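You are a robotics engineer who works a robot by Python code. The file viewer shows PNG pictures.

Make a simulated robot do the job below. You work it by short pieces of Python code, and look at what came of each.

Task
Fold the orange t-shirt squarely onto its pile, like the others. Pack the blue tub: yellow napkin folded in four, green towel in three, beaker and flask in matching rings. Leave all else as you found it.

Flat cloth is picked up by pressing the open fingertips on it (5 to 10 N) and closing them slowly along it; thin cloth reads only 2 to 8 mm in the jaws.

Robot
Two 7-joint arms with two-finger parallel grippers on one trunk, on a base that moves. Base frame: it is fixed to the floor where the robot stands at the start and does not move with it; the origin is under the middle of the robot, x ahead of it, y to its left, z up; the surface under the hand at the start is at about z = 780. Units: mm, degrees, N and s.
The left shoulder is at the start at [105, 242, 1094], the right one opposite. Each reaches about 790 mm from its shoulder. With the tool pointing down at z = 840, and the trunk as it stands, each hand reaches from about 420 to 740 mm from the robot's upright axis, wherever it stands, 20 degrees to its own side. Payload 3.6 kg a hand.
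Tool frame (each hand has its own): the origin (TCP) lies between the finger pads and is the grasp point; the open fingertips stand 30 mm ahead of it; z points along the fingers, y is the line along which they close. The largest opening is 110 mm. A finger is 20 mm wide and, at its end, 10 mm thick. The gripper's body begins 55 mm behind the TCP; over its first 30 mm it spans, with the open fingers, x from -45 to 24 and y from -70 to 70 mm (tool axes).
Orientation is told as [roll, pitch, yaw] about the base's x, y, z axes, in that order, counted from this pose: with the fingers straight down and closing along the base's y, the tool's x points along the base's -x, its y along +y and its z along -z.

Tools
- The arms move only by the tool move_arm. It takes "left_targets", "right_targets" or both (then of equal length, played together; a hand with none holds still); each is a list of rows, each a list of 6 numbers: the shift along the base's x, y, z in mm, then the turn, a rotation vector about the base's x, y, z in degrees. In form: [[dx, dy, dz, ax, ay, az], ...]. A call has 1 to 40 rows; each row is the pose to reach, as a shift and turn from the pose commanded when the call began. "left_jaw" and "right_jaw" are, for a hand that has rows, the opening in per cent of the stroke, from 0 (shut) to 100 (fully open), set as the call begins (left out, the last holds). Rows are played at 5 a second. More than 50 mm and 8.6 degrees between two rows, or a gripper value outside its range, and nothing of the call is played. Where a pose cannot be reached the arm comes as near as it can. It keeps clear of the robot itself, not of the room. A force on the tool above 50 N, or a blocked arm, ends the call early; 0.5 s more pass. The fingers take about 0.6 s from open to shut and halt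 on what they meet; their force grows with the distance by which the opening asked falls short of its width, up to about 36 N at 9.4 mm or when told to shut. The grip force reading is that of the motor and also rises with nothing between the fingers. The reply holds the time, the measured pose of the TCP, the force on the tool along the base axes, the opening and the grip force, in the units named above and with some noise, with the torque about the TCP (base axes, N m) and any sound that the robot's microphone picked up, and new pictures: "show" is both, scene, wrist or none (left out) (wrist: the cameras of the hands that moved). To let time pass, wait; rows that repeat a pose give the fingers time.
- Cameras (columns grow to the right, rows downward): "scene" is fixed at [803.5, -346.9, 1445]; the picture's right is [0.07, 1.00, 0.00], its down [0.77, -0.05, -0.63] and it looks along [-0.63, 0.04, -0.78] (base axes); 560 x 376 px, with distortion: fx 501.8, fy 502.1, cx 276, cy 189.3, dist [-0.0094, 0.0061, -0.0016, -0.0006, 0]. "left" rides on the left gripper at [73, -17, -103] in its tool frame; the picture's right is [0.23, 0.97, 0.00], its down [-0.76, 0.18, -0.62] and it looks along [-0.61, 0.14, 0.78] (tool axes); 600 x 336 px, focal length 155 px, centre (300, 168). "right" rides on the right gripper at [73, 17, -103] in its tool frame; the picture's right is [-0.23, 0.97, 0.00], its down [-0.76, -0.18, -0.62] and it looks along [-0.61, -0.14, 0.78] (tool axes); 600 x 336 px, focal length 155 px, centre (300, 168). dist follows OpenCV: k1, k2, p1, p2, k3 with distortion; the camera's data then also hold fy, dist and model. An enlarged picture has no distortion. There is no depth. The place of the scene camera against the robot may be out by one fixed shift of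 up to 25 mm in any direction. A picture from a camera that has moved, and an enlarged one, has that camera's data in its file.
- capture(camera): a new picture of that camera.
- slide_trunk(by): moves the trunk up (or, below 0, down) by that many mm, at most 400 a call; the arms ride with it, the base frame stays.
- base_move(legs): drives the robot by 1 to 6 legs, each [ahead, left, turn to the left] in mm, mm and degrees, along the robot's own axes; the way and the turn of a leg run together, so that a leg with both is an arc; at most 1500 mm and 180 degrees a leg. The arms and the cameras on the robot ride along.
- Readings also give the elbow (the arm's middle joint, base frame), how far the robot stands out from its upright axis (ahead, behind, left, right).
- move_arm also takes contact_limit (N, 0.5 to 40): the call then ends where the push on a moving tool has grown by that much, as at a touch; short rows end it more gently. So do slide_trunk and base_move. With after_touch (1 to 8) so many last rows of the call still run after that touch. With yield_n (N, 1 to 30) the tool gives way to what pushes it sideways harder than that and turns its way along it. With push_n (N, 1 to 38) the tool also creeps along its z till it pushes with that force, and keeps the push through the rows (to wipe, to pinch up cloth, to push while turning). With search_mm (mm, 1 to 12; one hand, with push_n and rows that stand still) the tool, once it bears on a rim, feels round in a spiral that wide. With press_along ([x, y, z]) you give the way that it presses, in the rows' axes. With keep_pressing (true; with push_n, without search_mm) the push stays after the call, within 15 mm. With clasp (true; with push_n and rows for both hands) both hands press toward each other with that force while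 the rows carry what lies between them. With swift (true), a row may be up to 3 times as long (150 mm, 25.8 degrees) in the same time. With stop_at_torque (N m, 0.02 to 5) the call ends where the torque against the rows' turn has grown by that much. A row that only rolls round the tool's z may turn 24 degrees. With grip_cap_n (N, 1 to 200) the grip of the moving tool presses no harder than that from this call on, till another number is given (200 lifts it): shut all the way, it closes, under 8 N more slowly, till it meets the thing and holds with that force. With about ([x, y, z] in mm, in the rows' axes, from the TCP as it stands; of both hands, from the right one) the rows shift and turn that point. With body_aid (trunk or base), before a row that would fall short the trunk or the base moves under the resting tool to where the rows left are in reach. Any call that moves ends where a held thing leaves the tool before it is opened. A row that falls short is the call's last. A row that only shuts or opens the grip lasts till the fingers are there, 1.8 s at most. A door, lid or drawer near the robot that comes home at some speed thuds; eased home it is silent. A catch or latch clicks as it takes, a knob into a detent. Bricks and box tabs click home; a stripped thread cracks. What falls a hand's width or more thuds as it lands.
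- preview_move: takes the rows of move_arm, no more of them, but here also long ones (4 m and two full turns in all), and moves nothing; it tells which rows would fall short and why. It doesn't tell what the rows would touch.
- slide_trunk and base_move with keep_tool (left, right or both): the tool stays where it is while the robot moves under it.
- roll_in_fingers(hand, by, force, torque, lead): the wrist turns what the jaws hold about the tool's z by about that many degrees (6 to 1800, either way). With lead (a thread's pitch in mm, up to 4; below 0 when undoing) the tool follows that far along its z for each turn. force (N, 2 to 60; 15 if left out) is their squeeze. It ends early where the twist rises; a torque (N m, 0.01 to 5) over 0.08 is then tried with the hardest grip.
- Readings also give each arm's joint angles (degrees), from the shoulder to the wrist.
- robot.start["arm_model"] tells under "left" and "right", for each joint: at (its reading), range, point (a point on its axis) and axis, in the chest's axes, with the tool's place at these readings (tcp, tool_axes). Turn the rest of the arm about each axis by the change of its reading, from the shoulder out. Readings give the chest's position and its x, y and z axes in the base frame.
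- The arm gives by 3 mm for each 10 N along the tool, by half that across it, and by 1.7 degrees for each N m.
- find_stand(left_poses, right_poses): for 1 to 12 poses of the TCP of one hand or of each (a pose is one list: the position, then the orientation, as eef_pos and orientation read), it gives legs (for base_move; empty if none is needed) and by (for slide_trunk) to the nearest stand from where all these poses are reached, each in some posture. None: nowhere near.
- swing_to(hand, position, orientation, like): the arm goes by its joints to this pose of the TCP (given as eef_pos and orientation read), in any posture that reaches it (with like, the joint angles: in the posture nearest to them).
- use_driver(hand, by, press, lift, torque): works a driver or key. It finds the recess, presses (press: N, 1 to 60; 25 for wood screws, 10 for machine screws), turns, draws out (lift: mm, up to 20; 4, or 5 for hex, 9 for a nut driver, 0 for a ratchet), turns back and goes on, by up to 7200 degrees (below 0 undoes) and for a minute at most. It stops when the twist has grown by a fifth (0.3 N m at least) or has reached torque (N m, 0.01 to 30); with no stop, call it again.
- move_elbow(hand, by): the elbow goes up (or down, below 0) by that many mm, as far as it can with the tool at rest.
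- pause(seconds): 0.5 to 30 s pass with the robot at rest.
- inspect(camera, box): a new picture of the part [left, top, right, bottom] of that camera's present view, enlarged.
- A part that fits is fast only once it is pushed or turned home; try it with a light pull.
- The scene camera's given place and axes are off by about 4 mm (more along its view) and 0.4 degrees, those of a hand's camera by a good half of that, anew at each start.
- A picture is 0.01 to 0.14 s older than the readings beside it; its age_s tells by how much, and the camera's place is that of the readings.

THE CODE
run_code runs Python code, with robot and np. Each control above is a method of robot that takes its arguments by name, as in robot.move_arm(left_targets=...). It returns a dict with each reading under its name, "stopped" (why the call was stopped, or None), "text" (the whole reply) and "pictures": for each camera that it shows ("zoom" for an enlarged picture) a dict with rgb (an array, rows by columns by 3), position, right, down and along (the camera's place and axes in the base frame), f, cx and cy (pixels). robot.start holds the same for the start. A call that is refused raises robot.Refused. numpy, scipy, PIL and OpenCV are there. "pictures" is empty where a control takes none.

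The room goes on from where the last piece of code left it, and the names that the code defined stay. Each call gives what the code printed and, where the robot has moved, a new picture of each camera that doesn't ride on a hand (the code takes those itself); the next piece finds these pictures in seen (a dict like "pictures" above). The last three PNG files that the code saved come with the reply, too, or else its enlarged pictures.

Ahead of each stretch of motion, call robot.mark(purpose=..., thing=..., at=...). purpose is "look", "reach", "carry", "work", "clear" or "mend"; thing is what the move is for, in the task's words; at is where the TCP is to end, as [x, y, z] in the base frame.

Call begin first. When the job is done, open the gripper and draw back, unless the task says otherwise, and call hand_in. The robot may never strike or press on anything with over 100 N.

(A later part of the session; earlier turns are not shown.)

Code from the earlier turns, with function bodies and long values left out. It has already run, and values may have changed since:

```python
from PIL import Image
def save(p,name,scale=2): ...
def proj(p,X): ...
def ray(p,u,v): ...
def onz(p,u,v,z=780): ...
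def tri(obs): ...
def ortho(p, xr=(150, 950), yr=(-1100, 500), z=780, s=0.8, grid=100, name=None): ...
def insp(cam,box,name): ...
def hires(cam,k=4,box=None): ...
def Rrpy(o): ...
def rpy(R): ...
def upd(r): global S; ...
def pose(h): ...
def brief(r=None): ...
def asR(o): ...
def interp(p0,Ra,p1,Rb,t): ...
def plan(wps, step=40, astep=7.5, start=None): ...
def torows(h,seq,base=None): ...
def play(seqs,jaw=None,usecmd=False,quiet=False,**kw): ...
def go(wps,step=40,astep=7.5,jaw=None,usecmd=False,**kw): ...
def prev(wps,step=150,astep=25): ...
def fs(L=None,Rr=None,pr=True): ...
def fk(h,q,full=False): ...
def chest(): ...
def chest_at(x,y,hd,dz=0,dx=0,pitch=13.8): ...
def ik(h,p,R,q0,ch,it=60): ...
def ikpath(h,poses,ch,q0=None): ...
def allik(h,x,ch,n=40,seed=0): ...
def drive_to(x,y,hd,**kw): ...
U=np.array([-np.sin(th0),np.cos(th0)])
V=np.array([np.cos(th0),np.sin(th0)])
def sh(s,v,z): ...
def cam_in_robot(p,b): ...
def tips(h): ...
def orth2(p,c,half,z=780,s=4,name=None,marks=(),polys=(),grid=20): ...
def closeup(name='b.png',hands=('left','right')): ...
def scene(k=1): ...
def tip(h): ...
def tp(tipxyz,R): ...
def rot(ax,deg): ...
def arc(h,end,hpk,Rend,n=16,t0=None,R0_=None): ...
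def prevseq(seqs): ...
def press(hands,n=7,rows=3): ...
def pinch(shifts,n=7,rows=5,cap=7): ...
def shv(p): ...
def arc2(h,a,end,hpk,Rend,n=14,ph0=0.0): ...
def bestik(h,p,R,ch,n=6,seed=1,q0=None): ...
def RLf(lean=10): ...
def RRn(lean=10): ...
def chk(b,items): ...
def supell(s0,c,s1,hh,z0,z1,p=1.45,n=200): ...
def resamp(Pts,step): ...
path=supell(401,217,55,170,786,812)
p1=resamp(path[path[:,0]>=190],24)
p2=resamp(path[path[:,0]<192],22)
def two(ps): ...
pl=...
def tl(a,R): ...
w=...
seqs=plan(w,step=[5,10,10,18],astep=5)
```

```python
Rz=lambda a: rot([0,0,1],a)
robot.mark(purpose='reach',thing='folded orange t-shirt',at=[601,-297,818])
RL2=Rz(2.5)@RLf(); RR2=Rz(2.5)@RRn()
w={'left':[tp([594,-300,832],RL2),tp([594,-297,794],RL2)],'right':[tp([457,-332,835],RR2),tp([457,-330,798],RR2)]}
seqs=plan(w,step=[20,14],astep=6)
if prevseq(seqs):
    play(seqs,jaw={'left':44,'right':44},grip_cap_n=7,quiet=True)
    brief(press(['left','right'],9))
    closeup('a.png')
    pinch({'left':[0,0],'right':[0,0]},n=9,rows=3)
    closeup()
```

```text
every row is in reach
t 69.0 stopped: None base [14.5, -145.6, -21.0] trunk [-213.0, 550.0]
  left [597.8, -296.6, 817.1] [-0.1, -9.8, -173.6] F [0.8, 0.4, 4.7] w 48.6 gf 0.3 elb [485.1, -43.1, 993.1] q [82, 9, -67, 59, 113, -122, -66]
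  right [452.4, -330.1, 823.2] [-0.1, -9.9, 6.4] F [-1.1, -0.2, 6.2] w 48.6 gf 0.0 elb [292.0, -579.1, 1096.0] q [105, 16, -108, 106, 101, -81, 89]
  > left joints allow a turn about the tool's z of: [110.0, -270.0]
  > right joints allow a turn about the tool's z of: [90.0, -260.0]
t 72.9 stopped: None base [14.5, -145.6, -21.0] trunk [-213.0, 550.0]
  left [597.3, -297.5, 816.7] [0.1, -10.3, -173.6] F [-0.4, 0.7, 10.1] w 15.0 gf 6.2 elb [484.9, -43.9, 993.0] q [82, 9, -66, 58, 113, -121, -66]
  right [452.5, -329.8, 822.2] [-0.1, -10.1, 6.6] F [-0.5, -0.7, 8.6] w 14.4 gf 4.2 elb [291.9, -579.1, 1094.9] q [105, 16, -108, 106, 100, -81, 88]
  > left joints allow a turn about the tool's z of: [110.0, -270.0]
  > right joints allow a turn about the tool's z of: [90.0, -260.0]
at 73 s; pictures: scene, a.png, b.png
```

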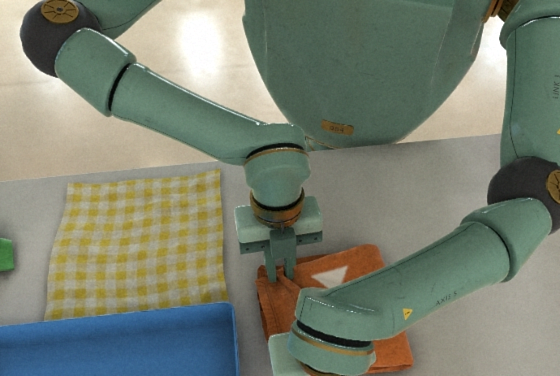

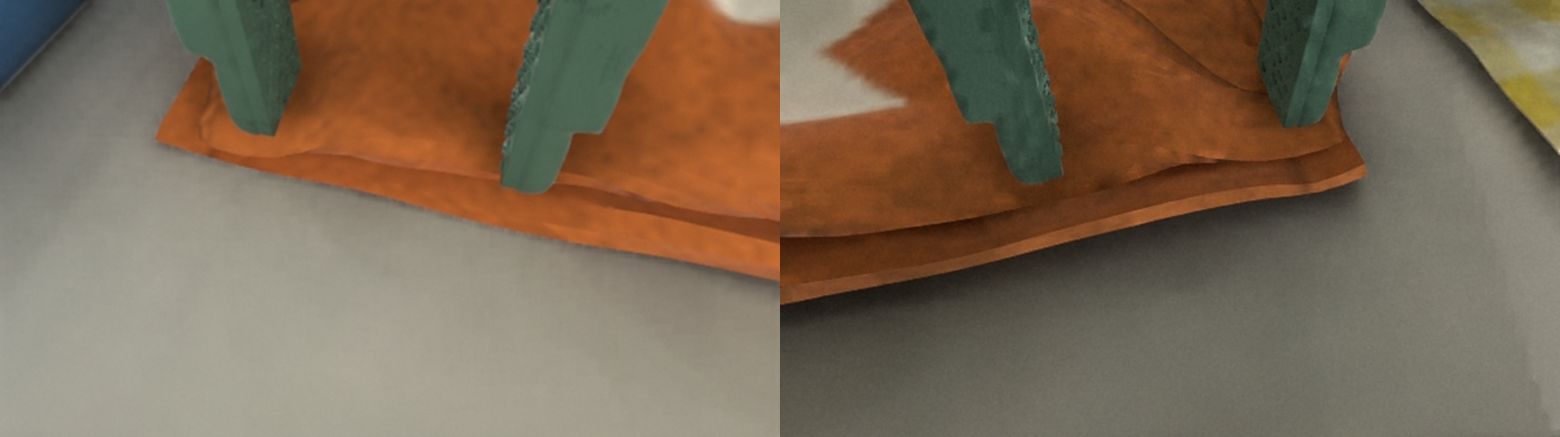

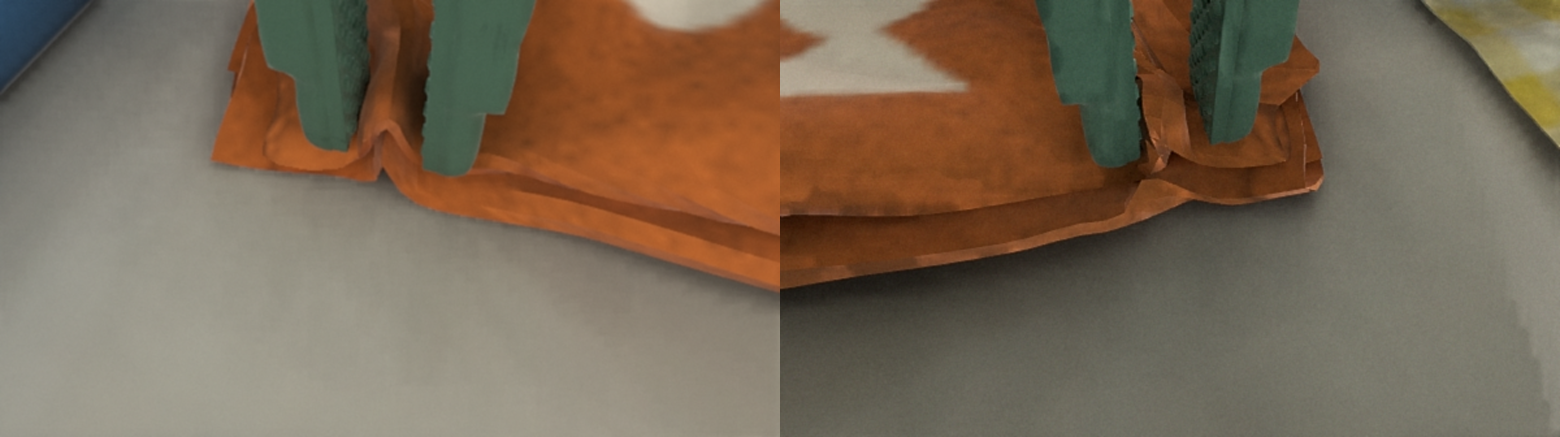

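```python
pinch({'left':[0,0],'right':[0,0]},n=8,rows=2,cap=30)
closeup()
```

```text
t 73.9 stopped: None base [14.5, -145.6, -21.0] trunk [-213.0, 550.0]
  left [597.1, -297.3, 817.4] [-0.2, -10.1, -173.5] F [-0.4, -0.9, 7.8] w 8.2 gf 27.0 elb [484.9, -43.9, 993.0] q [82, 9, -66, 59, 113, -122, -66]
  right [452.7, -329.3, 822.4] [-0.1, -10.2, 6.6] F [-0.5, 0.1, 7.7] w 3.4 gf 34.9 elb [291.9, -579.1, 1094.9] q [105, 16, -108, 106, 100, -81, 88]
  > left joints allow a turn about the tool's z of: [110.0, -270.0]
  > right joints allow a turn about the tool's z of: [90.0, -260.0]
at 74 s; pictures: scene, b.png
```

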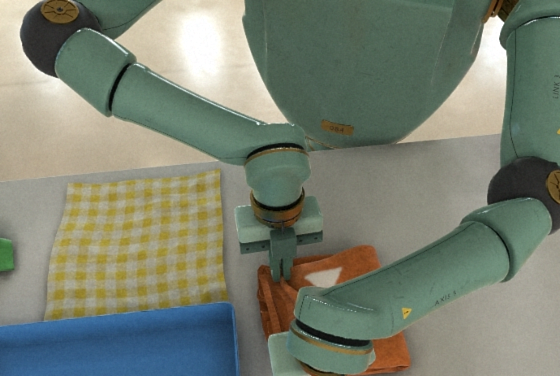

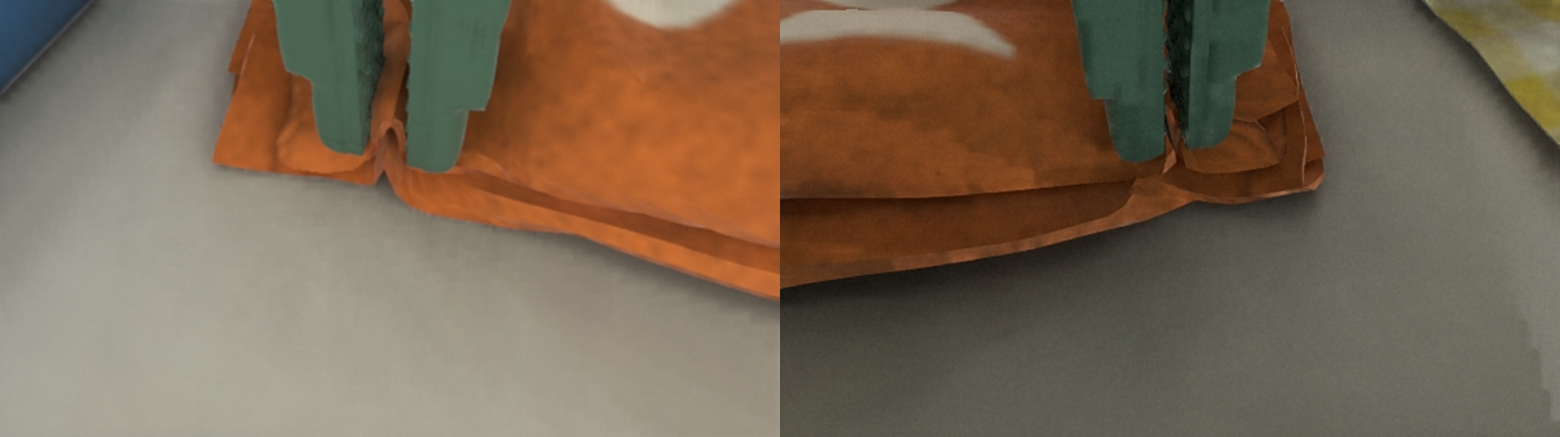

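```python
robot.mark(purpose='carry',thing='folded orange t-shirt',at=[715,280,850])
U2=Rz(2.5)@np.r_[U,0]; V2=Rz(2.5)@np.r_[V,0]
pl_,_=pose('left'); pr_,_=pose('right')
go({'left':[(pl_+[0,0,28]+4*U2,RL2)],'right':[(pr_+[0,0,28]+4*U2,RR2)]},step=10)
closeup()
```

```text
t 75.5 stopped: None base [14.5, -145.6, -21.0] trunk [-213.0, 550.0]
  left [597.7, -293.1, 841.4] [-0.1, -10.2, -173.5] F [-0.8, -0.3, -0.6] w 8.0 gf 28.0 elb [490.9, -37.1, 1005.2] q [85, 11, -67, 62, 118, -125, -62]
  right [453.0, -326.4, 845.5] [0.1, -9.7, 6.6] F [0.5, 0.5, -0.1] w 3.4 gf 34.2 elb [292.0, -578.0, 1111.0] q [108, 16, -106, 107, 105, -83, 89]
  > left joints allow a turn about the tool's z of: [120.0, -270.0]
  > right joints allow a turn about the tool's z of: [110.0, -270.0]
at 76 s; pictures: scene, b.png
```

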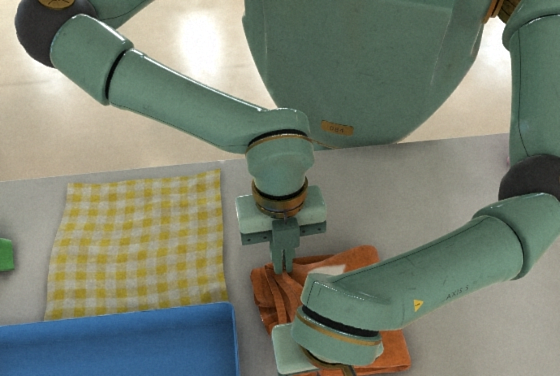

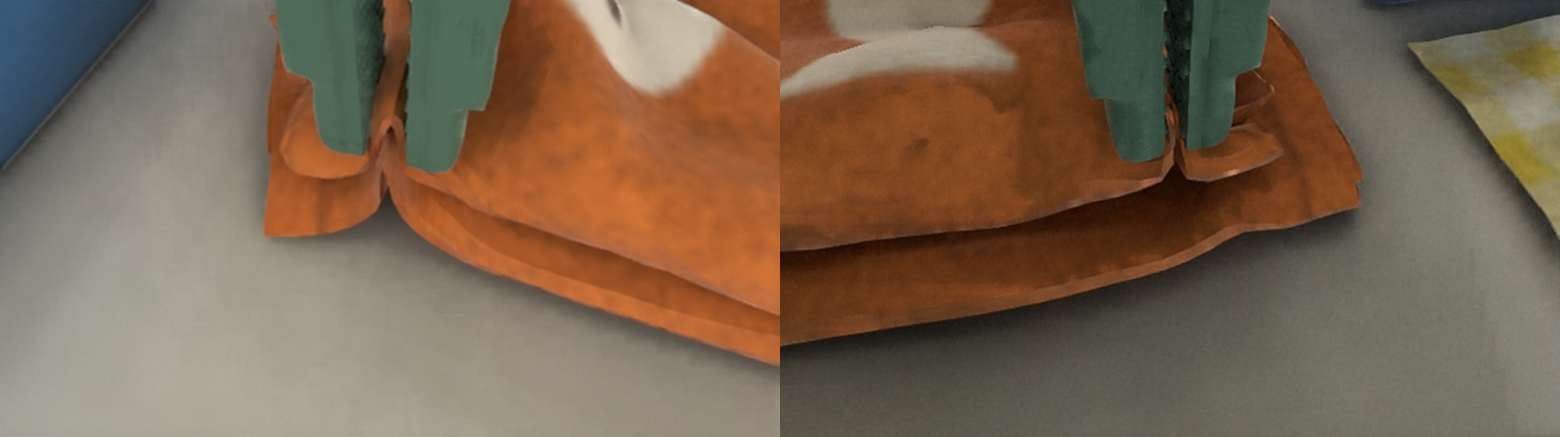

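```python
robot.mark(purpose='mend',thing='folded orange t-shirt, near corner',at=[452,-315,822])
go({'right':[tp([458,-331,806],RR2)],'left':[(pl_+[0,0,8]+2*U2,RL2)]},step=10,quiet=True)
go({'right':[tp([459,-322,810],RR2),tp([459,-316,808],RR2)]},step=5,jaw={'right':58},quiet=True)
brief()
closeup()
HR=hires('right',4,(150,0,450,252))
orth2(HR,(470,-310),(70,90),z=795,s=4,polys=tips('right'),name='a.png')
```

```text
t 78.3 stopped: None base [14.5, -145.6, -21.0] trunk [-213.0, 550.0]
  left [596.3, -294.9, 825.6] [0.0, -9.8, -173.6] F [-0.2, -0.1, 1.2] w 8.0 gf 28.1 elb [488.1, -37.9, 996.1] q [83, 10, -67, 61, 115, -123, -64]
  right [454.1, -316.7, 838.2] [0.1, -10.0, 6.3] F [0.3, -0.5, 0.0] w 63.6 gf 0.1 elb [298.0, -570.1, 1106.1] q [107, 14, -107, 106, 103, -82, 90]
at 78 s; pictures: scene, b.png, a.png
```

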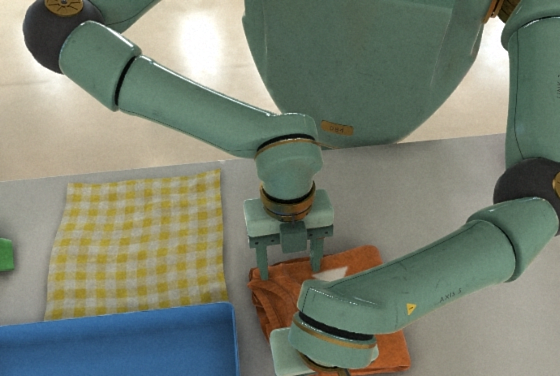

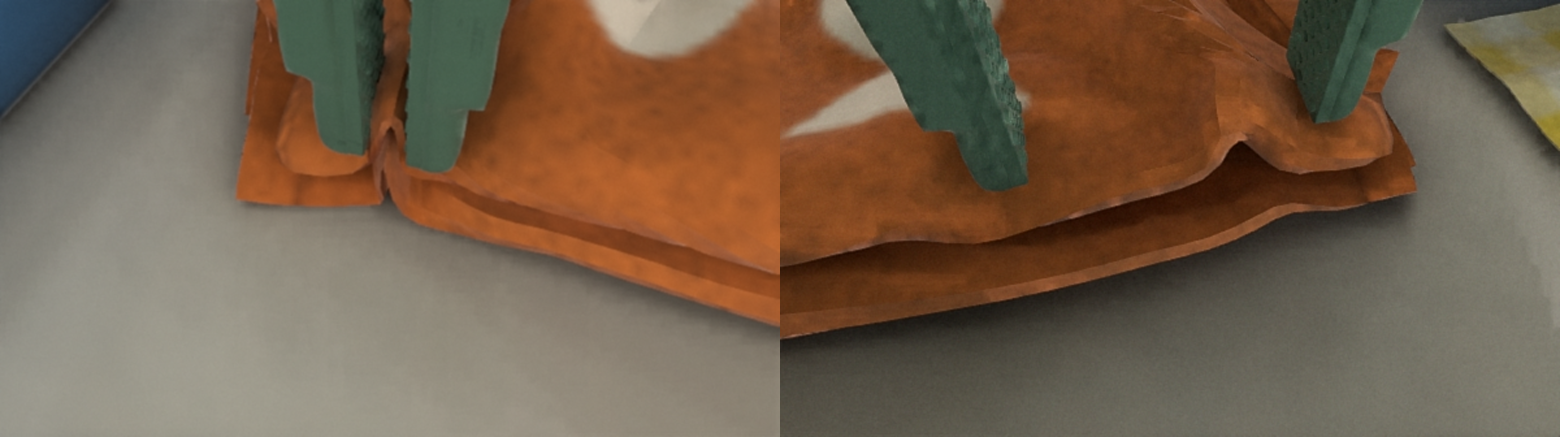

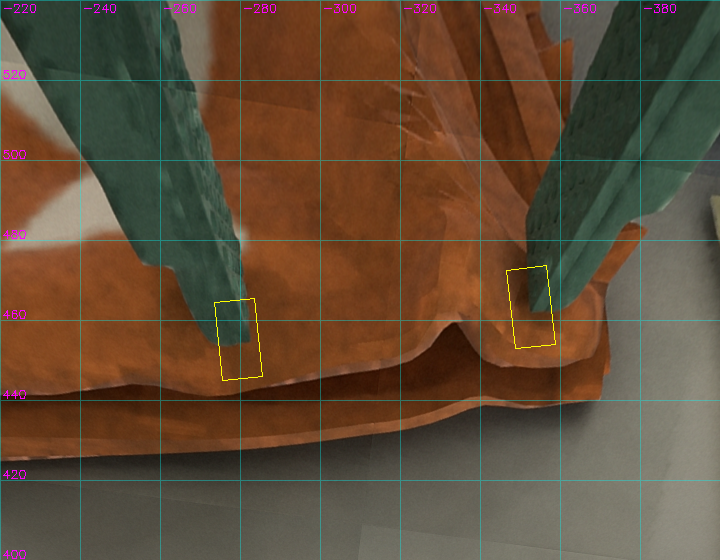

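```python
go({'right':[tp([459,-319,797],RR2)]},step=11,quiet=True,grip_cap_n=7.9)
press(['right'],9)
pinch({'right':(14*U2)[:2]},n=9,rows=12,cap=7.9)
closeup('a.png',('right',))
pinch({'right':[0,0]},n=8,rows=2,cap=30)
closeup()
```

```text
t 83.1 stopped: None base [14.5, -145.6, -21.0] trunk [-213.0, 550.0]
  left [595.9, -295.0, 825.9] [0.0, -9.7, -173.6] F [-0.3, 0.1, 0.8] w 8.0 gf 27.6 elb [487.9, -38.1, 995.9] q [83, 10, -67, 61, 115, -123, -64]
  right [453.6, -305.3, 823.0] [-0.4, -10.1, 6.6] F [0.1, -0.8, 8.6] w 26.8 gf 4.6 elb [304.1, -558.1, 1096.1] q [105, 12, -108, 104, 101, -82, 91]
  > right joints allow a turn about the tool's z of: [80.0, -260.0]
t 84.4 stopped: None base [14.5, -145.6, -21.0] trunk [-213.0, 550.0]
  left [595.8, -295.1, 825.9] [0.0, -9.7, -173.6] F [-0.4, 0.2, 0.9] w 8.0 gf 28.0 elb [487.9, -38.8, 996.0] q [83, 10, -67, 61, 115, -123, -64]
  right [453.7, -305.4, 823.7] [-0.3, -10.0, 6.8] F [0.6, -0.7, 8.4] w 10.4 gf 25.2 elb [304.1, -559.1, 1097.2] q [105, 12, -108, 104, 101, -82, 91]
  > right joints allow a turn about the tool's z of: [80.0, -260.0]
at 85 s; pictures: scene, a.png, b.png
```

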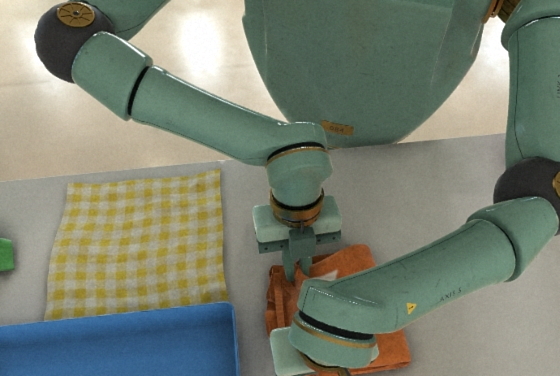

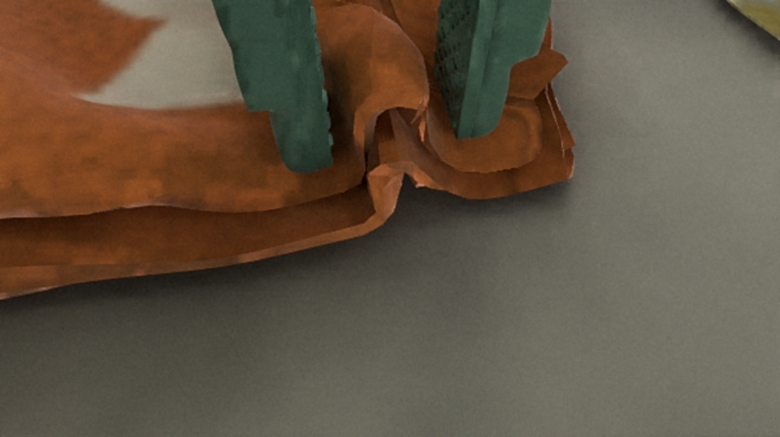

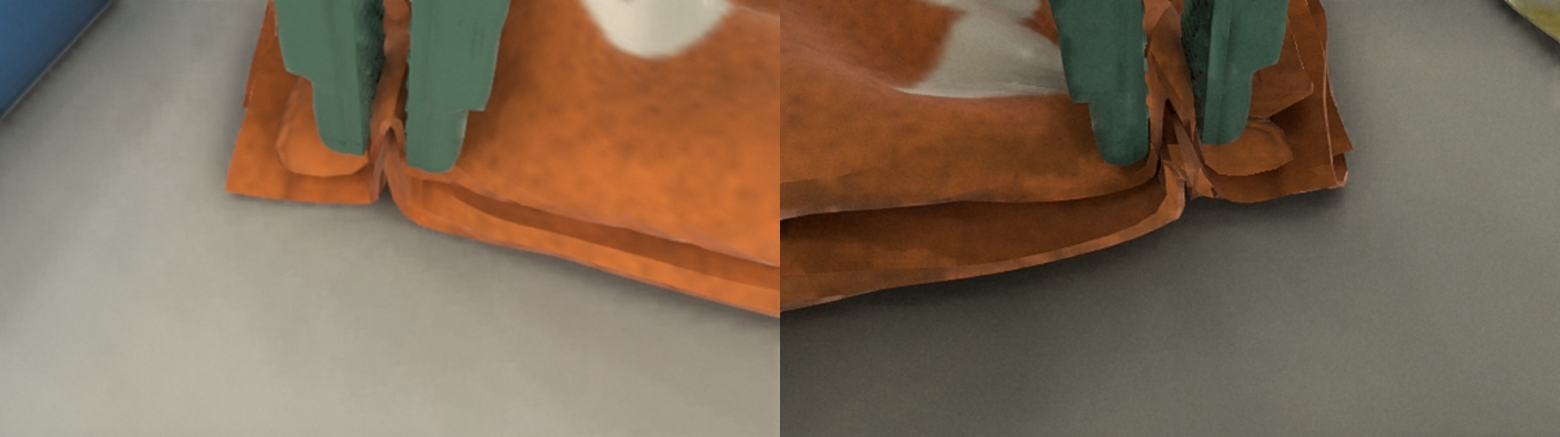

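```python
D=np.array([np.cos(np.radians(5.5)),np.sin(np.radians(5.5)),0]); Lf=np.array([-D[1],D[0],0])
F0=np.array([552,201,0.])
def RLp(t): return rot(Lf,-t)@Rz(89)@RL2
def RRp(t): return rot(Lf,-t)@Rz(89)@RR2
print(RLp(18)[:,2],RRp(18)[:,2])
tL=F0+140*D+66*Lf+[0,0,822]; tR=F0+128*D-66*Lf+[0,0,826]
fin=[('left',tp(tL,RLp(18))),('right',tp(tR,RRp(18))),('left',tp(tL+75*D+[0,0,5],RLp(35))),('right',tp(tR+85*D+[0,0,5],RRp(35)))]
for b in [(10,20,11),(8,70,8),(5,130,6)]: chk(b,fin)
def aspose(x): return list(x[0])+list(rpy(x[1]))
for t in (0,10,18):
    print(t,fs([aspose(tp(tL,RLp(t)))],[aspose(tp(tR,RRp(t)))]))
for y in (200,300,400,500,600):
    print(y,fs([[600,y+150,830,0,0,0]],[[600,y-150,830,0,0,0]]))
```

```text
[ 0.31956473 -0.14368073 -0.93660783] [ 0.28627785  0.20201674 -0.93660783]
(10, 20, 11) 
    left [675.0, 284.0, 850.0] err 0 0 q [83, 18, -60, 59, 89, -93, -35] el [340, 400, 1000]
    right [677.0, 142.0, 854.0] err 0 0 q [98, 5, -93, 57, 99, -78, -9] el [467, -139, 1062]
    left [742.0, 291.0, 851.0] err 0 0 q [82, 12, -56, 48, 70, -70, -51] el [349, 373, 993]
    right [754.0, 149.0, 855.0] err 0 0 q [97, -1, -96, 41, 83, -60, -20] el [457, -105, 1054]
(8, 70, 8) 
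    left [675.0, 284.0, 850.0] err 0 0 q [82, 19, -62, 65, 88, -94, -27] el [355, 436, 996]
    right [677.0, 142.0, 854.0] err 0 0 q [98, 9, -93, 61, 99, -78, -12] el [458, -133, 1063]
    left [742.0, 291.0, 851.0] err 0 0 q [80, 14, -57, 55, 68, -73, -41] el [360, 411, 986]
    right [754.0, 149.0, 855.0] err 0 0 q [97, 3, -96, 47, 83, -59, -21] el [453, -101, 1055]
(5, 130, 6) 
    left [675.0, 284.0, 850.0] err 0 0 q [83, 15, -64, 65, 87, -94, -20] el [371, 465, 997]
    right [677.0, 142.0, 854.0] err 0 0 q [98, 15, -93, 67, 100, -77, -15] el [447, -125, 1064]
    left [742.0, 291.0, 851.0] err 0 0 q [81, 11, -60, 56, 65, -74, -33] el [373, 442, 986]
    right [754.0, 149.0, 855.0] err 0 0 q [98, 10, -96, 54, 83, -58, -23] el [447, -95, 1057]
0 (None, None)
10 (None, None)
18 (None, None)
200 ([[-75.0, 150.0, 0.0], [0.0, 0.0, 30.0]], 0.0)
300 ([[-225.0, 675.0, 0.0]], 0.0)
400 ([[-225.0, 675.0, 0.0], [0.0, 0.0, 15.0]], 0.0)
500 ([[-225.0, 675.0, 0.0], [0.0, 0.0, 15.0]], 0.0)
600 ([[-300.0, 750.0, 0.0], [0.0, 0.0, 15.0]], -100.0)
at 85 s; pictures: scene
```

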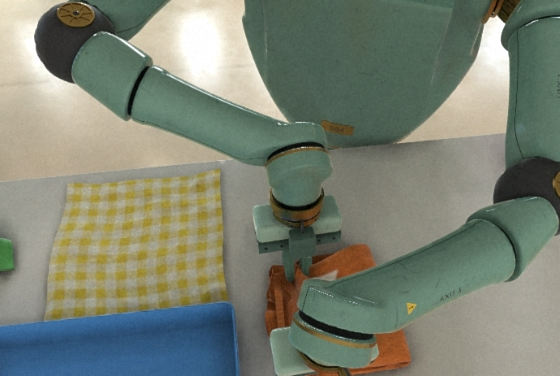

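```python
def pair(m,psi,tilt=0,dz=0,skew=5,half=66):
    # m: middle between the fingertips; psi: turn from the pick-up heading
    Q=Rz(psi); d=Q@(-U2); l=Q@V2; T=rot(l,-tilt)
    return {'left':tp(np.array(m)+half*l+skew/2*d+[0,0,-2+dz/2],T@Q@RL2),'right':tp(np.array(m)-half*l-skew/2*d+[0,0,2-dz/2],T@Q@RR2)}
def pairs(lst):
    ps=[pair(*a) for a in lst]; return {h:[p[h] for p in ps] for h in('left','right')}
m0=(tip('left')+tip('right'))/2; print(m0)
w=pairs([(m0+20*U2+[0,0,45],0,0,2),(m0+70*U2+[0,0,115],0,0,8),([520,-205,975],8,0,12),([535,-230,990],32,0,12),([555,-285,990],57,0,12)])
seqs=plan(w,step=26,astep=6.5)
robot.mark(purpose='carry',thing='folded orange t-shirt',at=tp(tL,RLp(18))[0].round().tolist())
if prevseq(seqs):
    play(seqs)
    closeup()
    z=insp('scene',[150,60,460,336],'a.png'); Image.fromarray(z['rgb']).resize((1120,752),Image.LANCZOS).save('a.png')
```

```text
[ 524.83407359 -300.30130167  795.24253416]
every row is in reach
t 89.0 stopped: None base [14.5, -145.6, -21.0] trunk [-213.0, 550.0]
  left [590.0, -222.6, 1022.5] [0.3, -10.1, -116.7] F [-0.7, 0.1, -0.4] w 7.2 gf 28.3 elb [509.2, 74.1, 1142.9] q [113, 32, -82, 86, 142, -116, 0]
  right [520.3, -347.5, 1012.0] [0.1, -10.1, 63.5] F [-0.1, 0.1, -0.1] w 8.7 gf 35.9 elb [297.1, -567.1, 1134.0] q [110, 14, -80, 83, 135, -114, 23]
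  > left joints allow a turn about the tool's z of: [200.0, -200.0]
  > right joints allow a turn about the tool's z of: [180.0, -220.0]
at 90 s; pictures: scene, b.png, a.png
```

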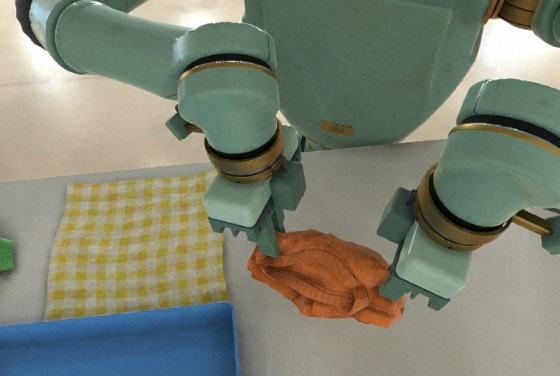

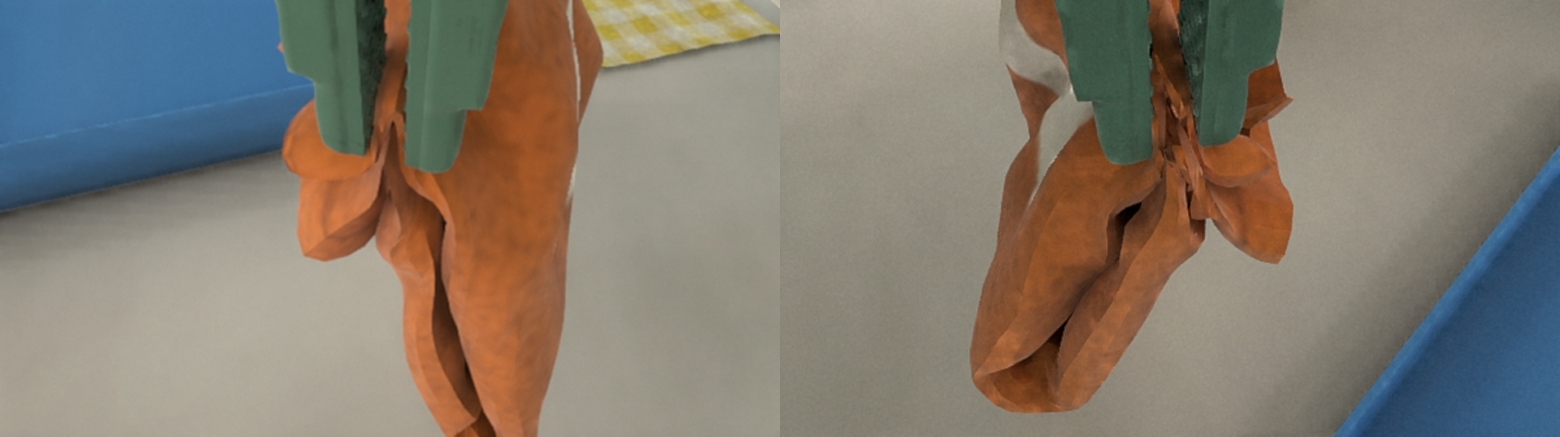

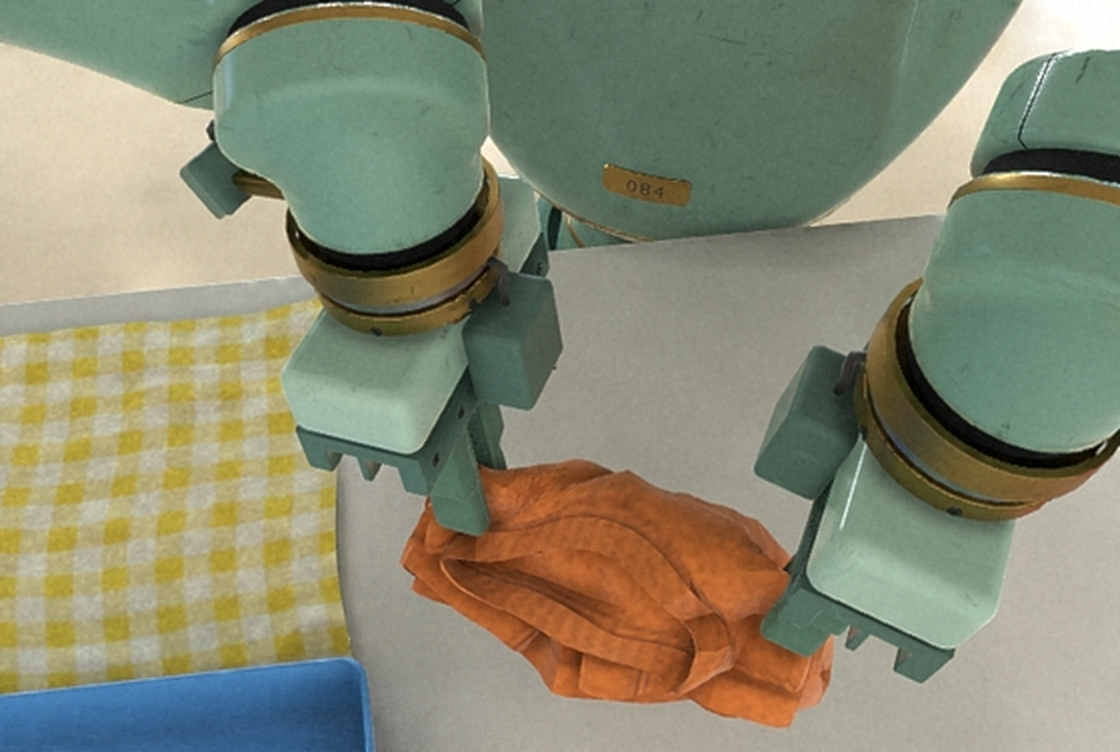

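```python
drive_to(4,8,11)
print(tip('left'),tip('right'))
HL=hires('left',4,(0,0,600,252)); HR=hires('right',4,(0,0,600,252))
pile=[[548,287],[565,116],[754,133],[770,175],[760,274],[741,312]]
a=orth2(HL,(620,230),(180,150),z=810,s=2.3,polys=[pile],grid=50); b=orth2(HR,(620,180),(180,150),z=810,s=2.3,polys=[pile],grid=50)
Image.fromarray(np.hstack([a,b])).save('a.png')
Image.fromarray(np.hstack([HL['rgb'][100:900,700:1700][::-1,::-1],HR['rgb'][100:900,700:1700][::-1,::-1]])).resize((1500,600),Image.LANCZOS).save('b.png')
```

```text
t 93.1 stopped: None base [5.4, 9.6, 12.0] trunk [-213.0, 550.0]
  left [528.1, 254.3, 1022.8] [0.3, -10.2, -84.0] F [-0.3, 0.1, -0.1] w 7.0 gf 28.1 elb [300.0, 459.9, 1143.1] q [113, 32, -82, 86, 142, -116, 0]
  right [537.0, 111.5, 1012.0] [0.2, -10.0, 96.1] F [-0.3, -0.1, -0.4] w 8.4 gf 36.0 elb [467.1, -194.9, 1133.9] q [110, 14, -80, 82, 135, -114, 23]
[528.81152268 249.03305209 993.27453649] [536.34229989 116.66878968 982.4559474 ]
at 95 s; pictures: scene, a.png, b.png
```

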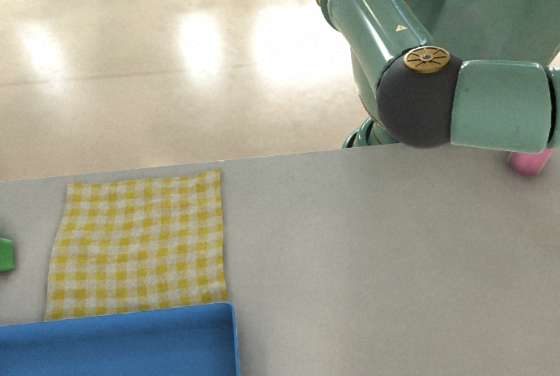

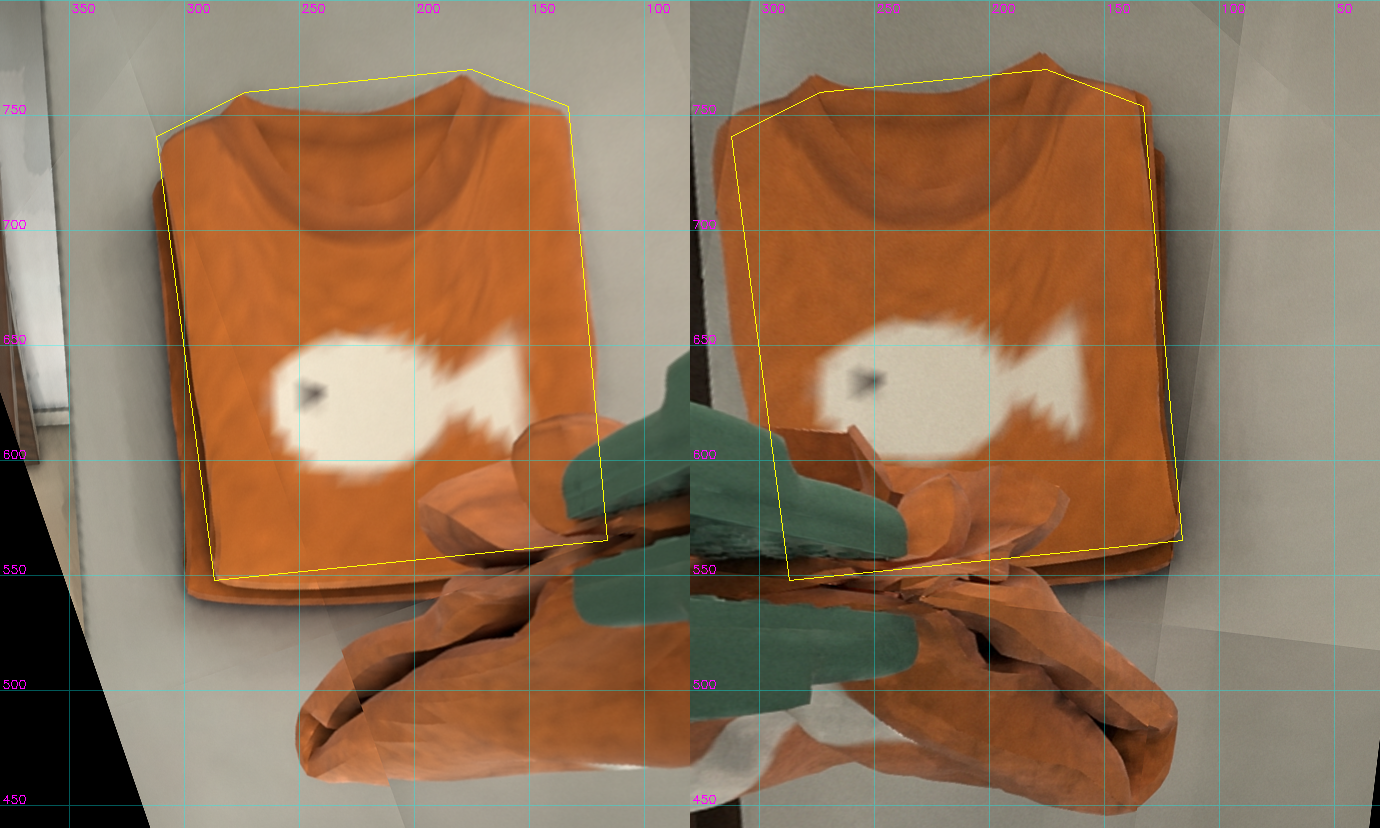

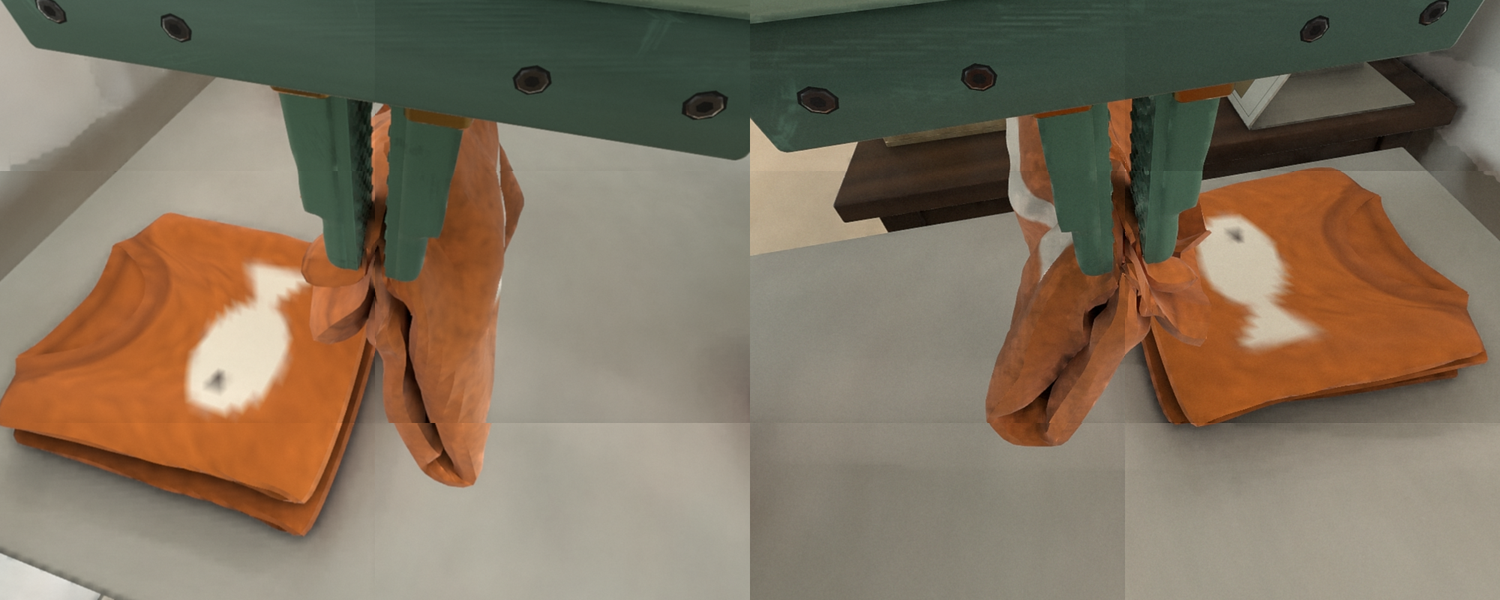

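```python
mA=F0+45*D+[0,0,955]
w=pairs([(mA,89,8,12,8)])
seqs=plan(w,step=18,astep=4)
if prevseq(seqs):
    play(seqs)
    HL=hires('left',4,(150,0,450,252)); HR=hires('right',4,(150,0,450,252))
    a=orth2(HL,(620,230),(150,120),z=813,s=2.6,polys=[pile],grid=50); b=orth2(HR,(620,180),(150,120),z=813,s=2.6,polys=[pile],grid=50)
    Image.fromarray(np.hstack([a,b])).save('a.png')
    Image.fromarray(np.hstack([HL['rgb'][100:900,700:1700][::-1,::-1],HR['rgb'][100:900,700:1700][::-1,::-1]])).resize((1500,600),Image.LANCZOS).save('b.png')
```

```text
every row is in reach
t 97.1 stopped: None base [5.4, 9.6, 12.0] trunk [-213.0, 550.0]
  left [589.8, 275.9, 987.9] [8.2, -9.8, -85.7] F [-0.7, -0.1, -0.1] w 6.8 gf 31.5 elb [315.0, 446.0, 1109.8] q [106, 29, -78, 76, 126, -110, -14]
  right [595.6, 133.6, 980.7] [-7.9, -9.8, 96.9] F [0.4, -0.1, -0.7] w 8.4 gf 36.2 elb [467.1, -165.1, 1109.0] q [105, 9, -78, 71, 119, -109, 12]
  > left joints allow a turn about the tool's z of: [180.0, -220.0]
  > right joints allow a turn about the tool's z of: [190.0, -200.0]
at 99 s; pictures: scene, a.png, b.png
```

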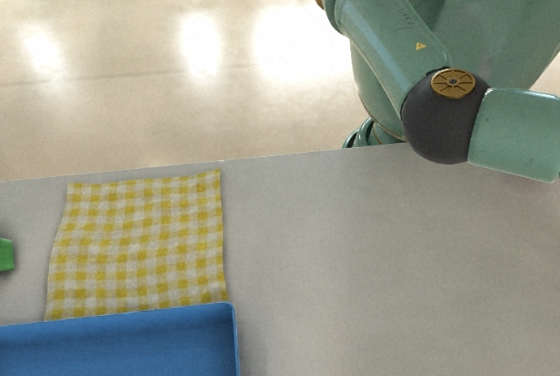

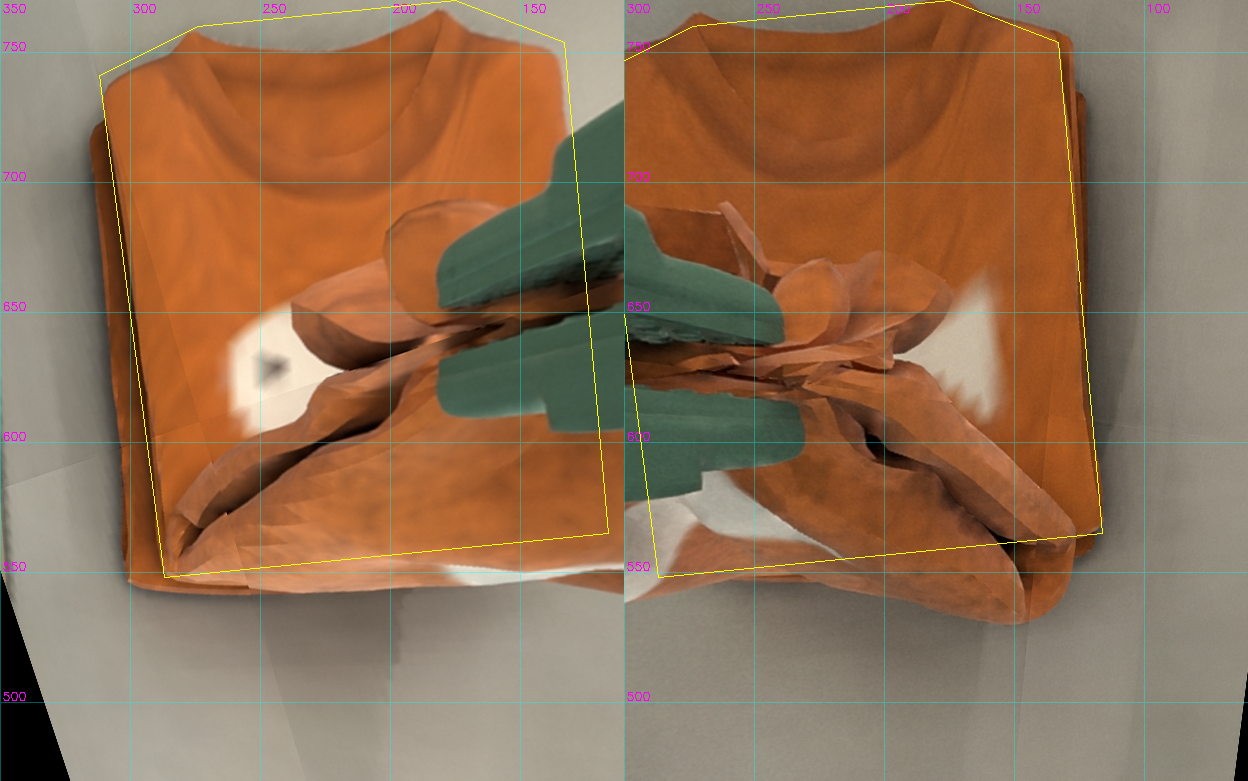

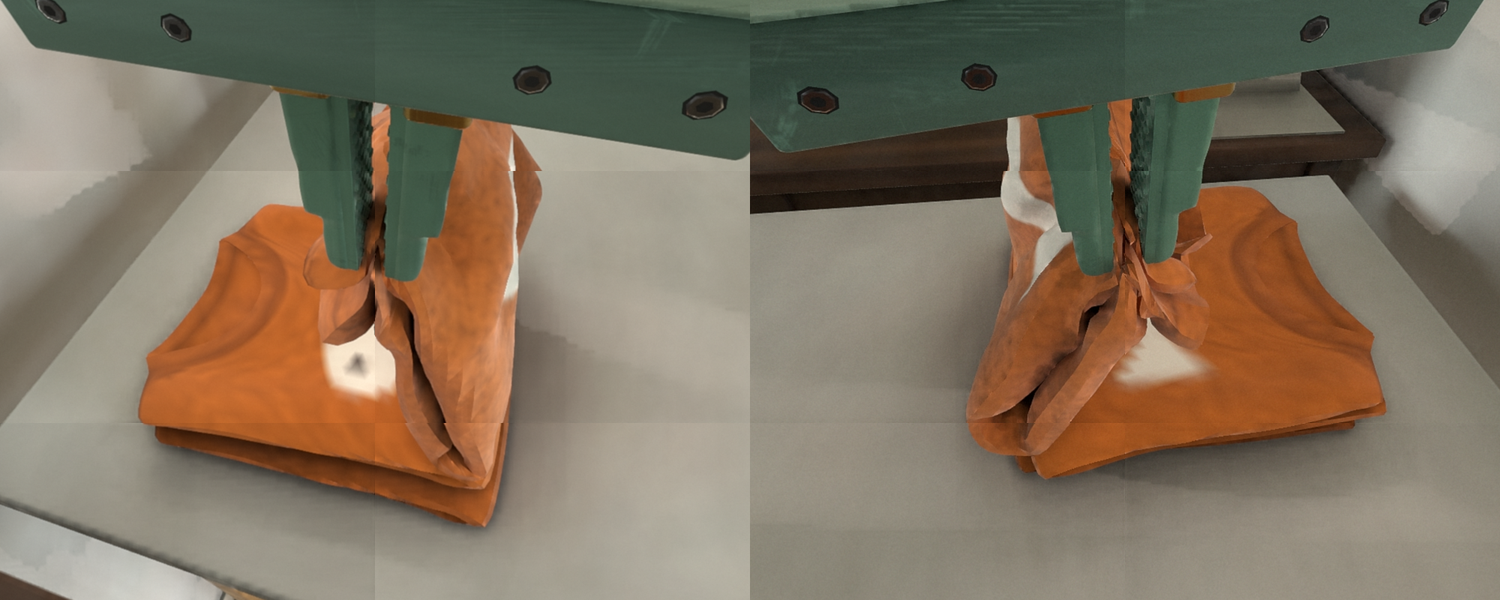

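```python
w=pairs([(F0+72*D+[0,0,930],89,13,10,9),(F0+103*D+[0,0,899],89,19,7,10),(F0+124*D+[0,0,868],89,25,3,11),(F0+132*D+[0,0,852],89,28,0,12),(F0+129*D+[0,0,836],89,28,0,12)])
seqs=plan(w,step=[16,16,16,10,8],astep=4)
def pilelook(z=825):
    global HL,HR
    HL=hires('left',4,(0,0,600,252)); HR=hires('right',4,(0,0,600,252))
    a=orth2(HL,(650,230),(150,120),z=z,s=2.6,polys=[pile],grid=50); b=orth2(HR,(650,180),(150,120),z=z,s=2.6,polys=[pile],grid=50)
    Image.fromarray(np.hstack([a,b])).save('a.png')
    Image.fromarray(np.hstack([HL['rgb'][0:900,500:1900][::-1,::-1],HR['rgb'][0:900,500:1900][::-1,::-1]])).resize((1680,540),Image.LANCZOS).save('b.png')
if prevseq(seqs):
    play(seqs)
    pilelook(818)
```

```text
every row is in reach
t 102.3 stopped: None base [5.4, 9.6, 12.0] trunk [-213.0, 550.0]
  left [665.3, 283.3, 861.3] [28.2, -8.9, -89.7] F [-0.3, -0.3, 1.2] w 6.8 gf 30.8 elb [312.9, 432.9, 1018.9] q [87, 26, -74, 71, 86, -76, -33]
  right [667.6, 140.2, 864.2] [-28.7, -8.9, 100.3] F [0.7, 0.2, 1.5] w 8.0 gf 36.4 elb [459.9, -164.9, 1030.9] q [91, 9, -82, 69, 78, -83, 0]
  > left joints allow a turn about the tool's z of: [140.0, -200.0]
  > right joints allow a turn about the tool's z of: [200.0, -170.0]
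at 103 s; pictures: scene, a.png, b.png
```

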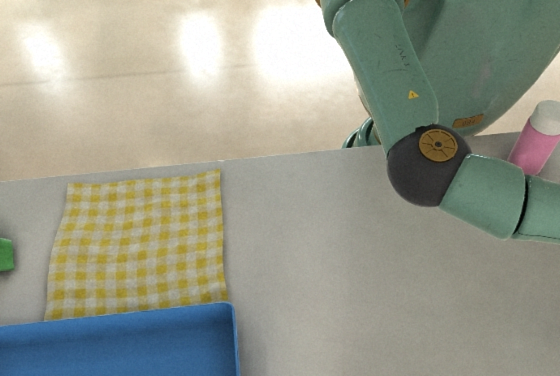

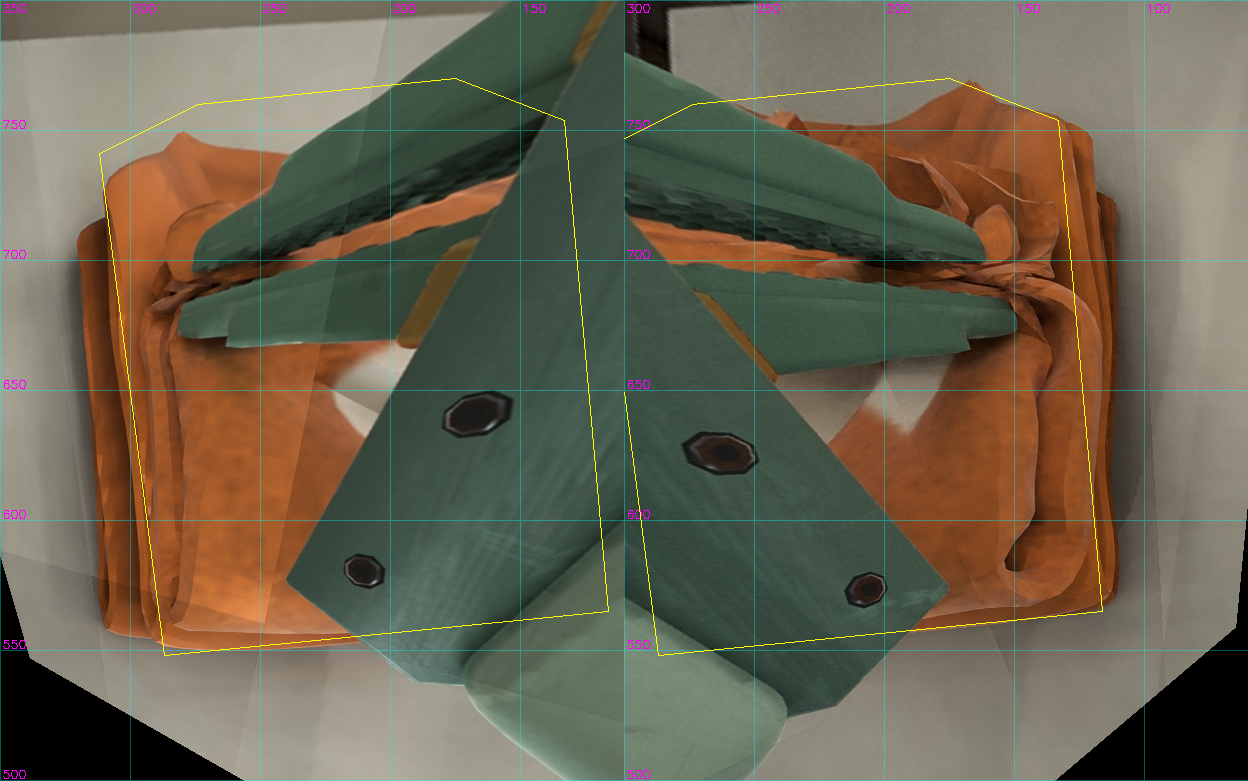

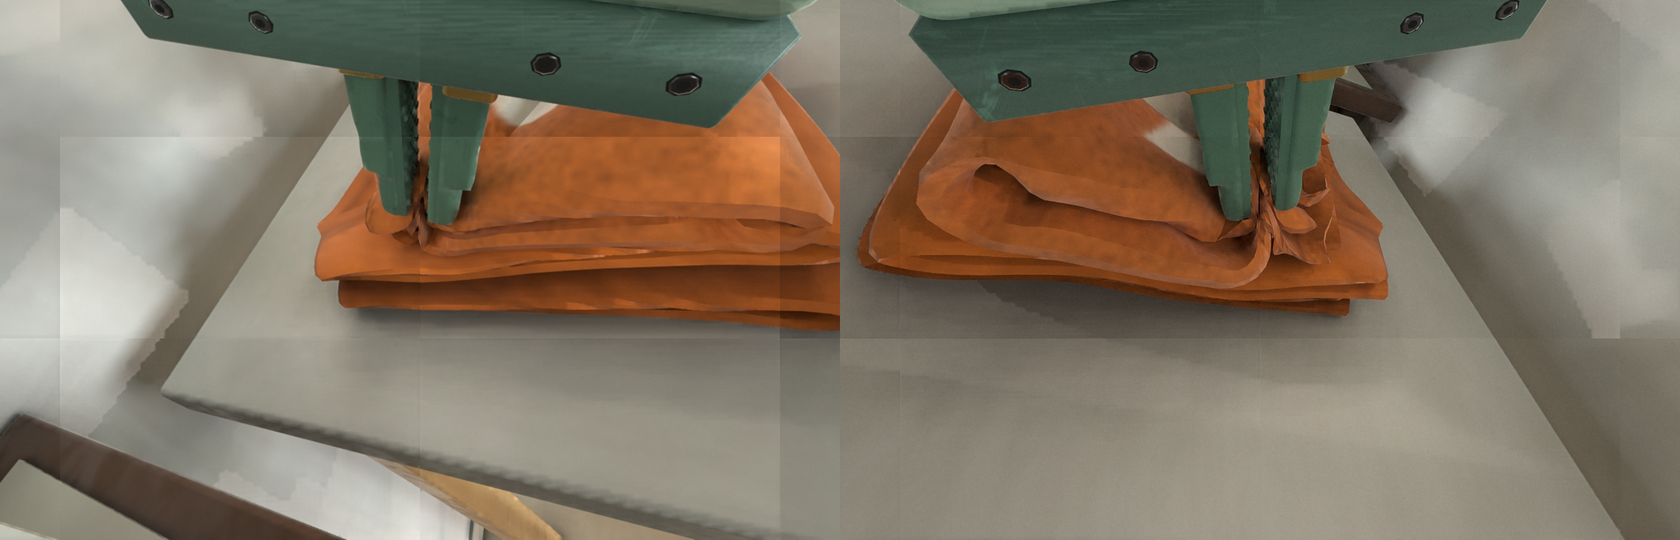

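```python
robot.mark(purpose='clear',thing='folded orange t-shirt',at=[690,285,870])
w=pairs([(F0+147*D+[0,0,839],89,19,0,12)])
seqs=plan(w,step=6,astep=3)
if prevseq(seqs):
    play(seqs,jaw={'left':42,'right':42},grip_cap_n=200)
    pilelook(822)
    closeup('c.png')
```

```text
every row is in reach
t 104.7 stopped: None base [5.4, 9.6, 12.0] trunk [-213.0, 550.0]
  left [687.9, 285.1, 864.5] [19.1, -9.3, -87.4] F [-0.7, -0.1, 0.4] w 45.8 gf 0.1 elb [344.0, 384.1, 1037.1] q [91, 16, -72, 50, 97, -85, -41]
  right [688.9, 142.5, 868.8] [-19.4, -9.6, 99.0] F [-0.3, -0.4, 0.0] w 46.2 gf 0.1 elb [455.3, -128.0, 1043.1] q [93, 2, -77, 50, 90, -86, -13]
  > left joints allow a turn about the tool's z of: [130.0, -210.0]
  > right joints allow a turn about the tool's z of: [180.0, -160.0]
at 106 s; pictures: scene, a.png, b.png, c.png
```

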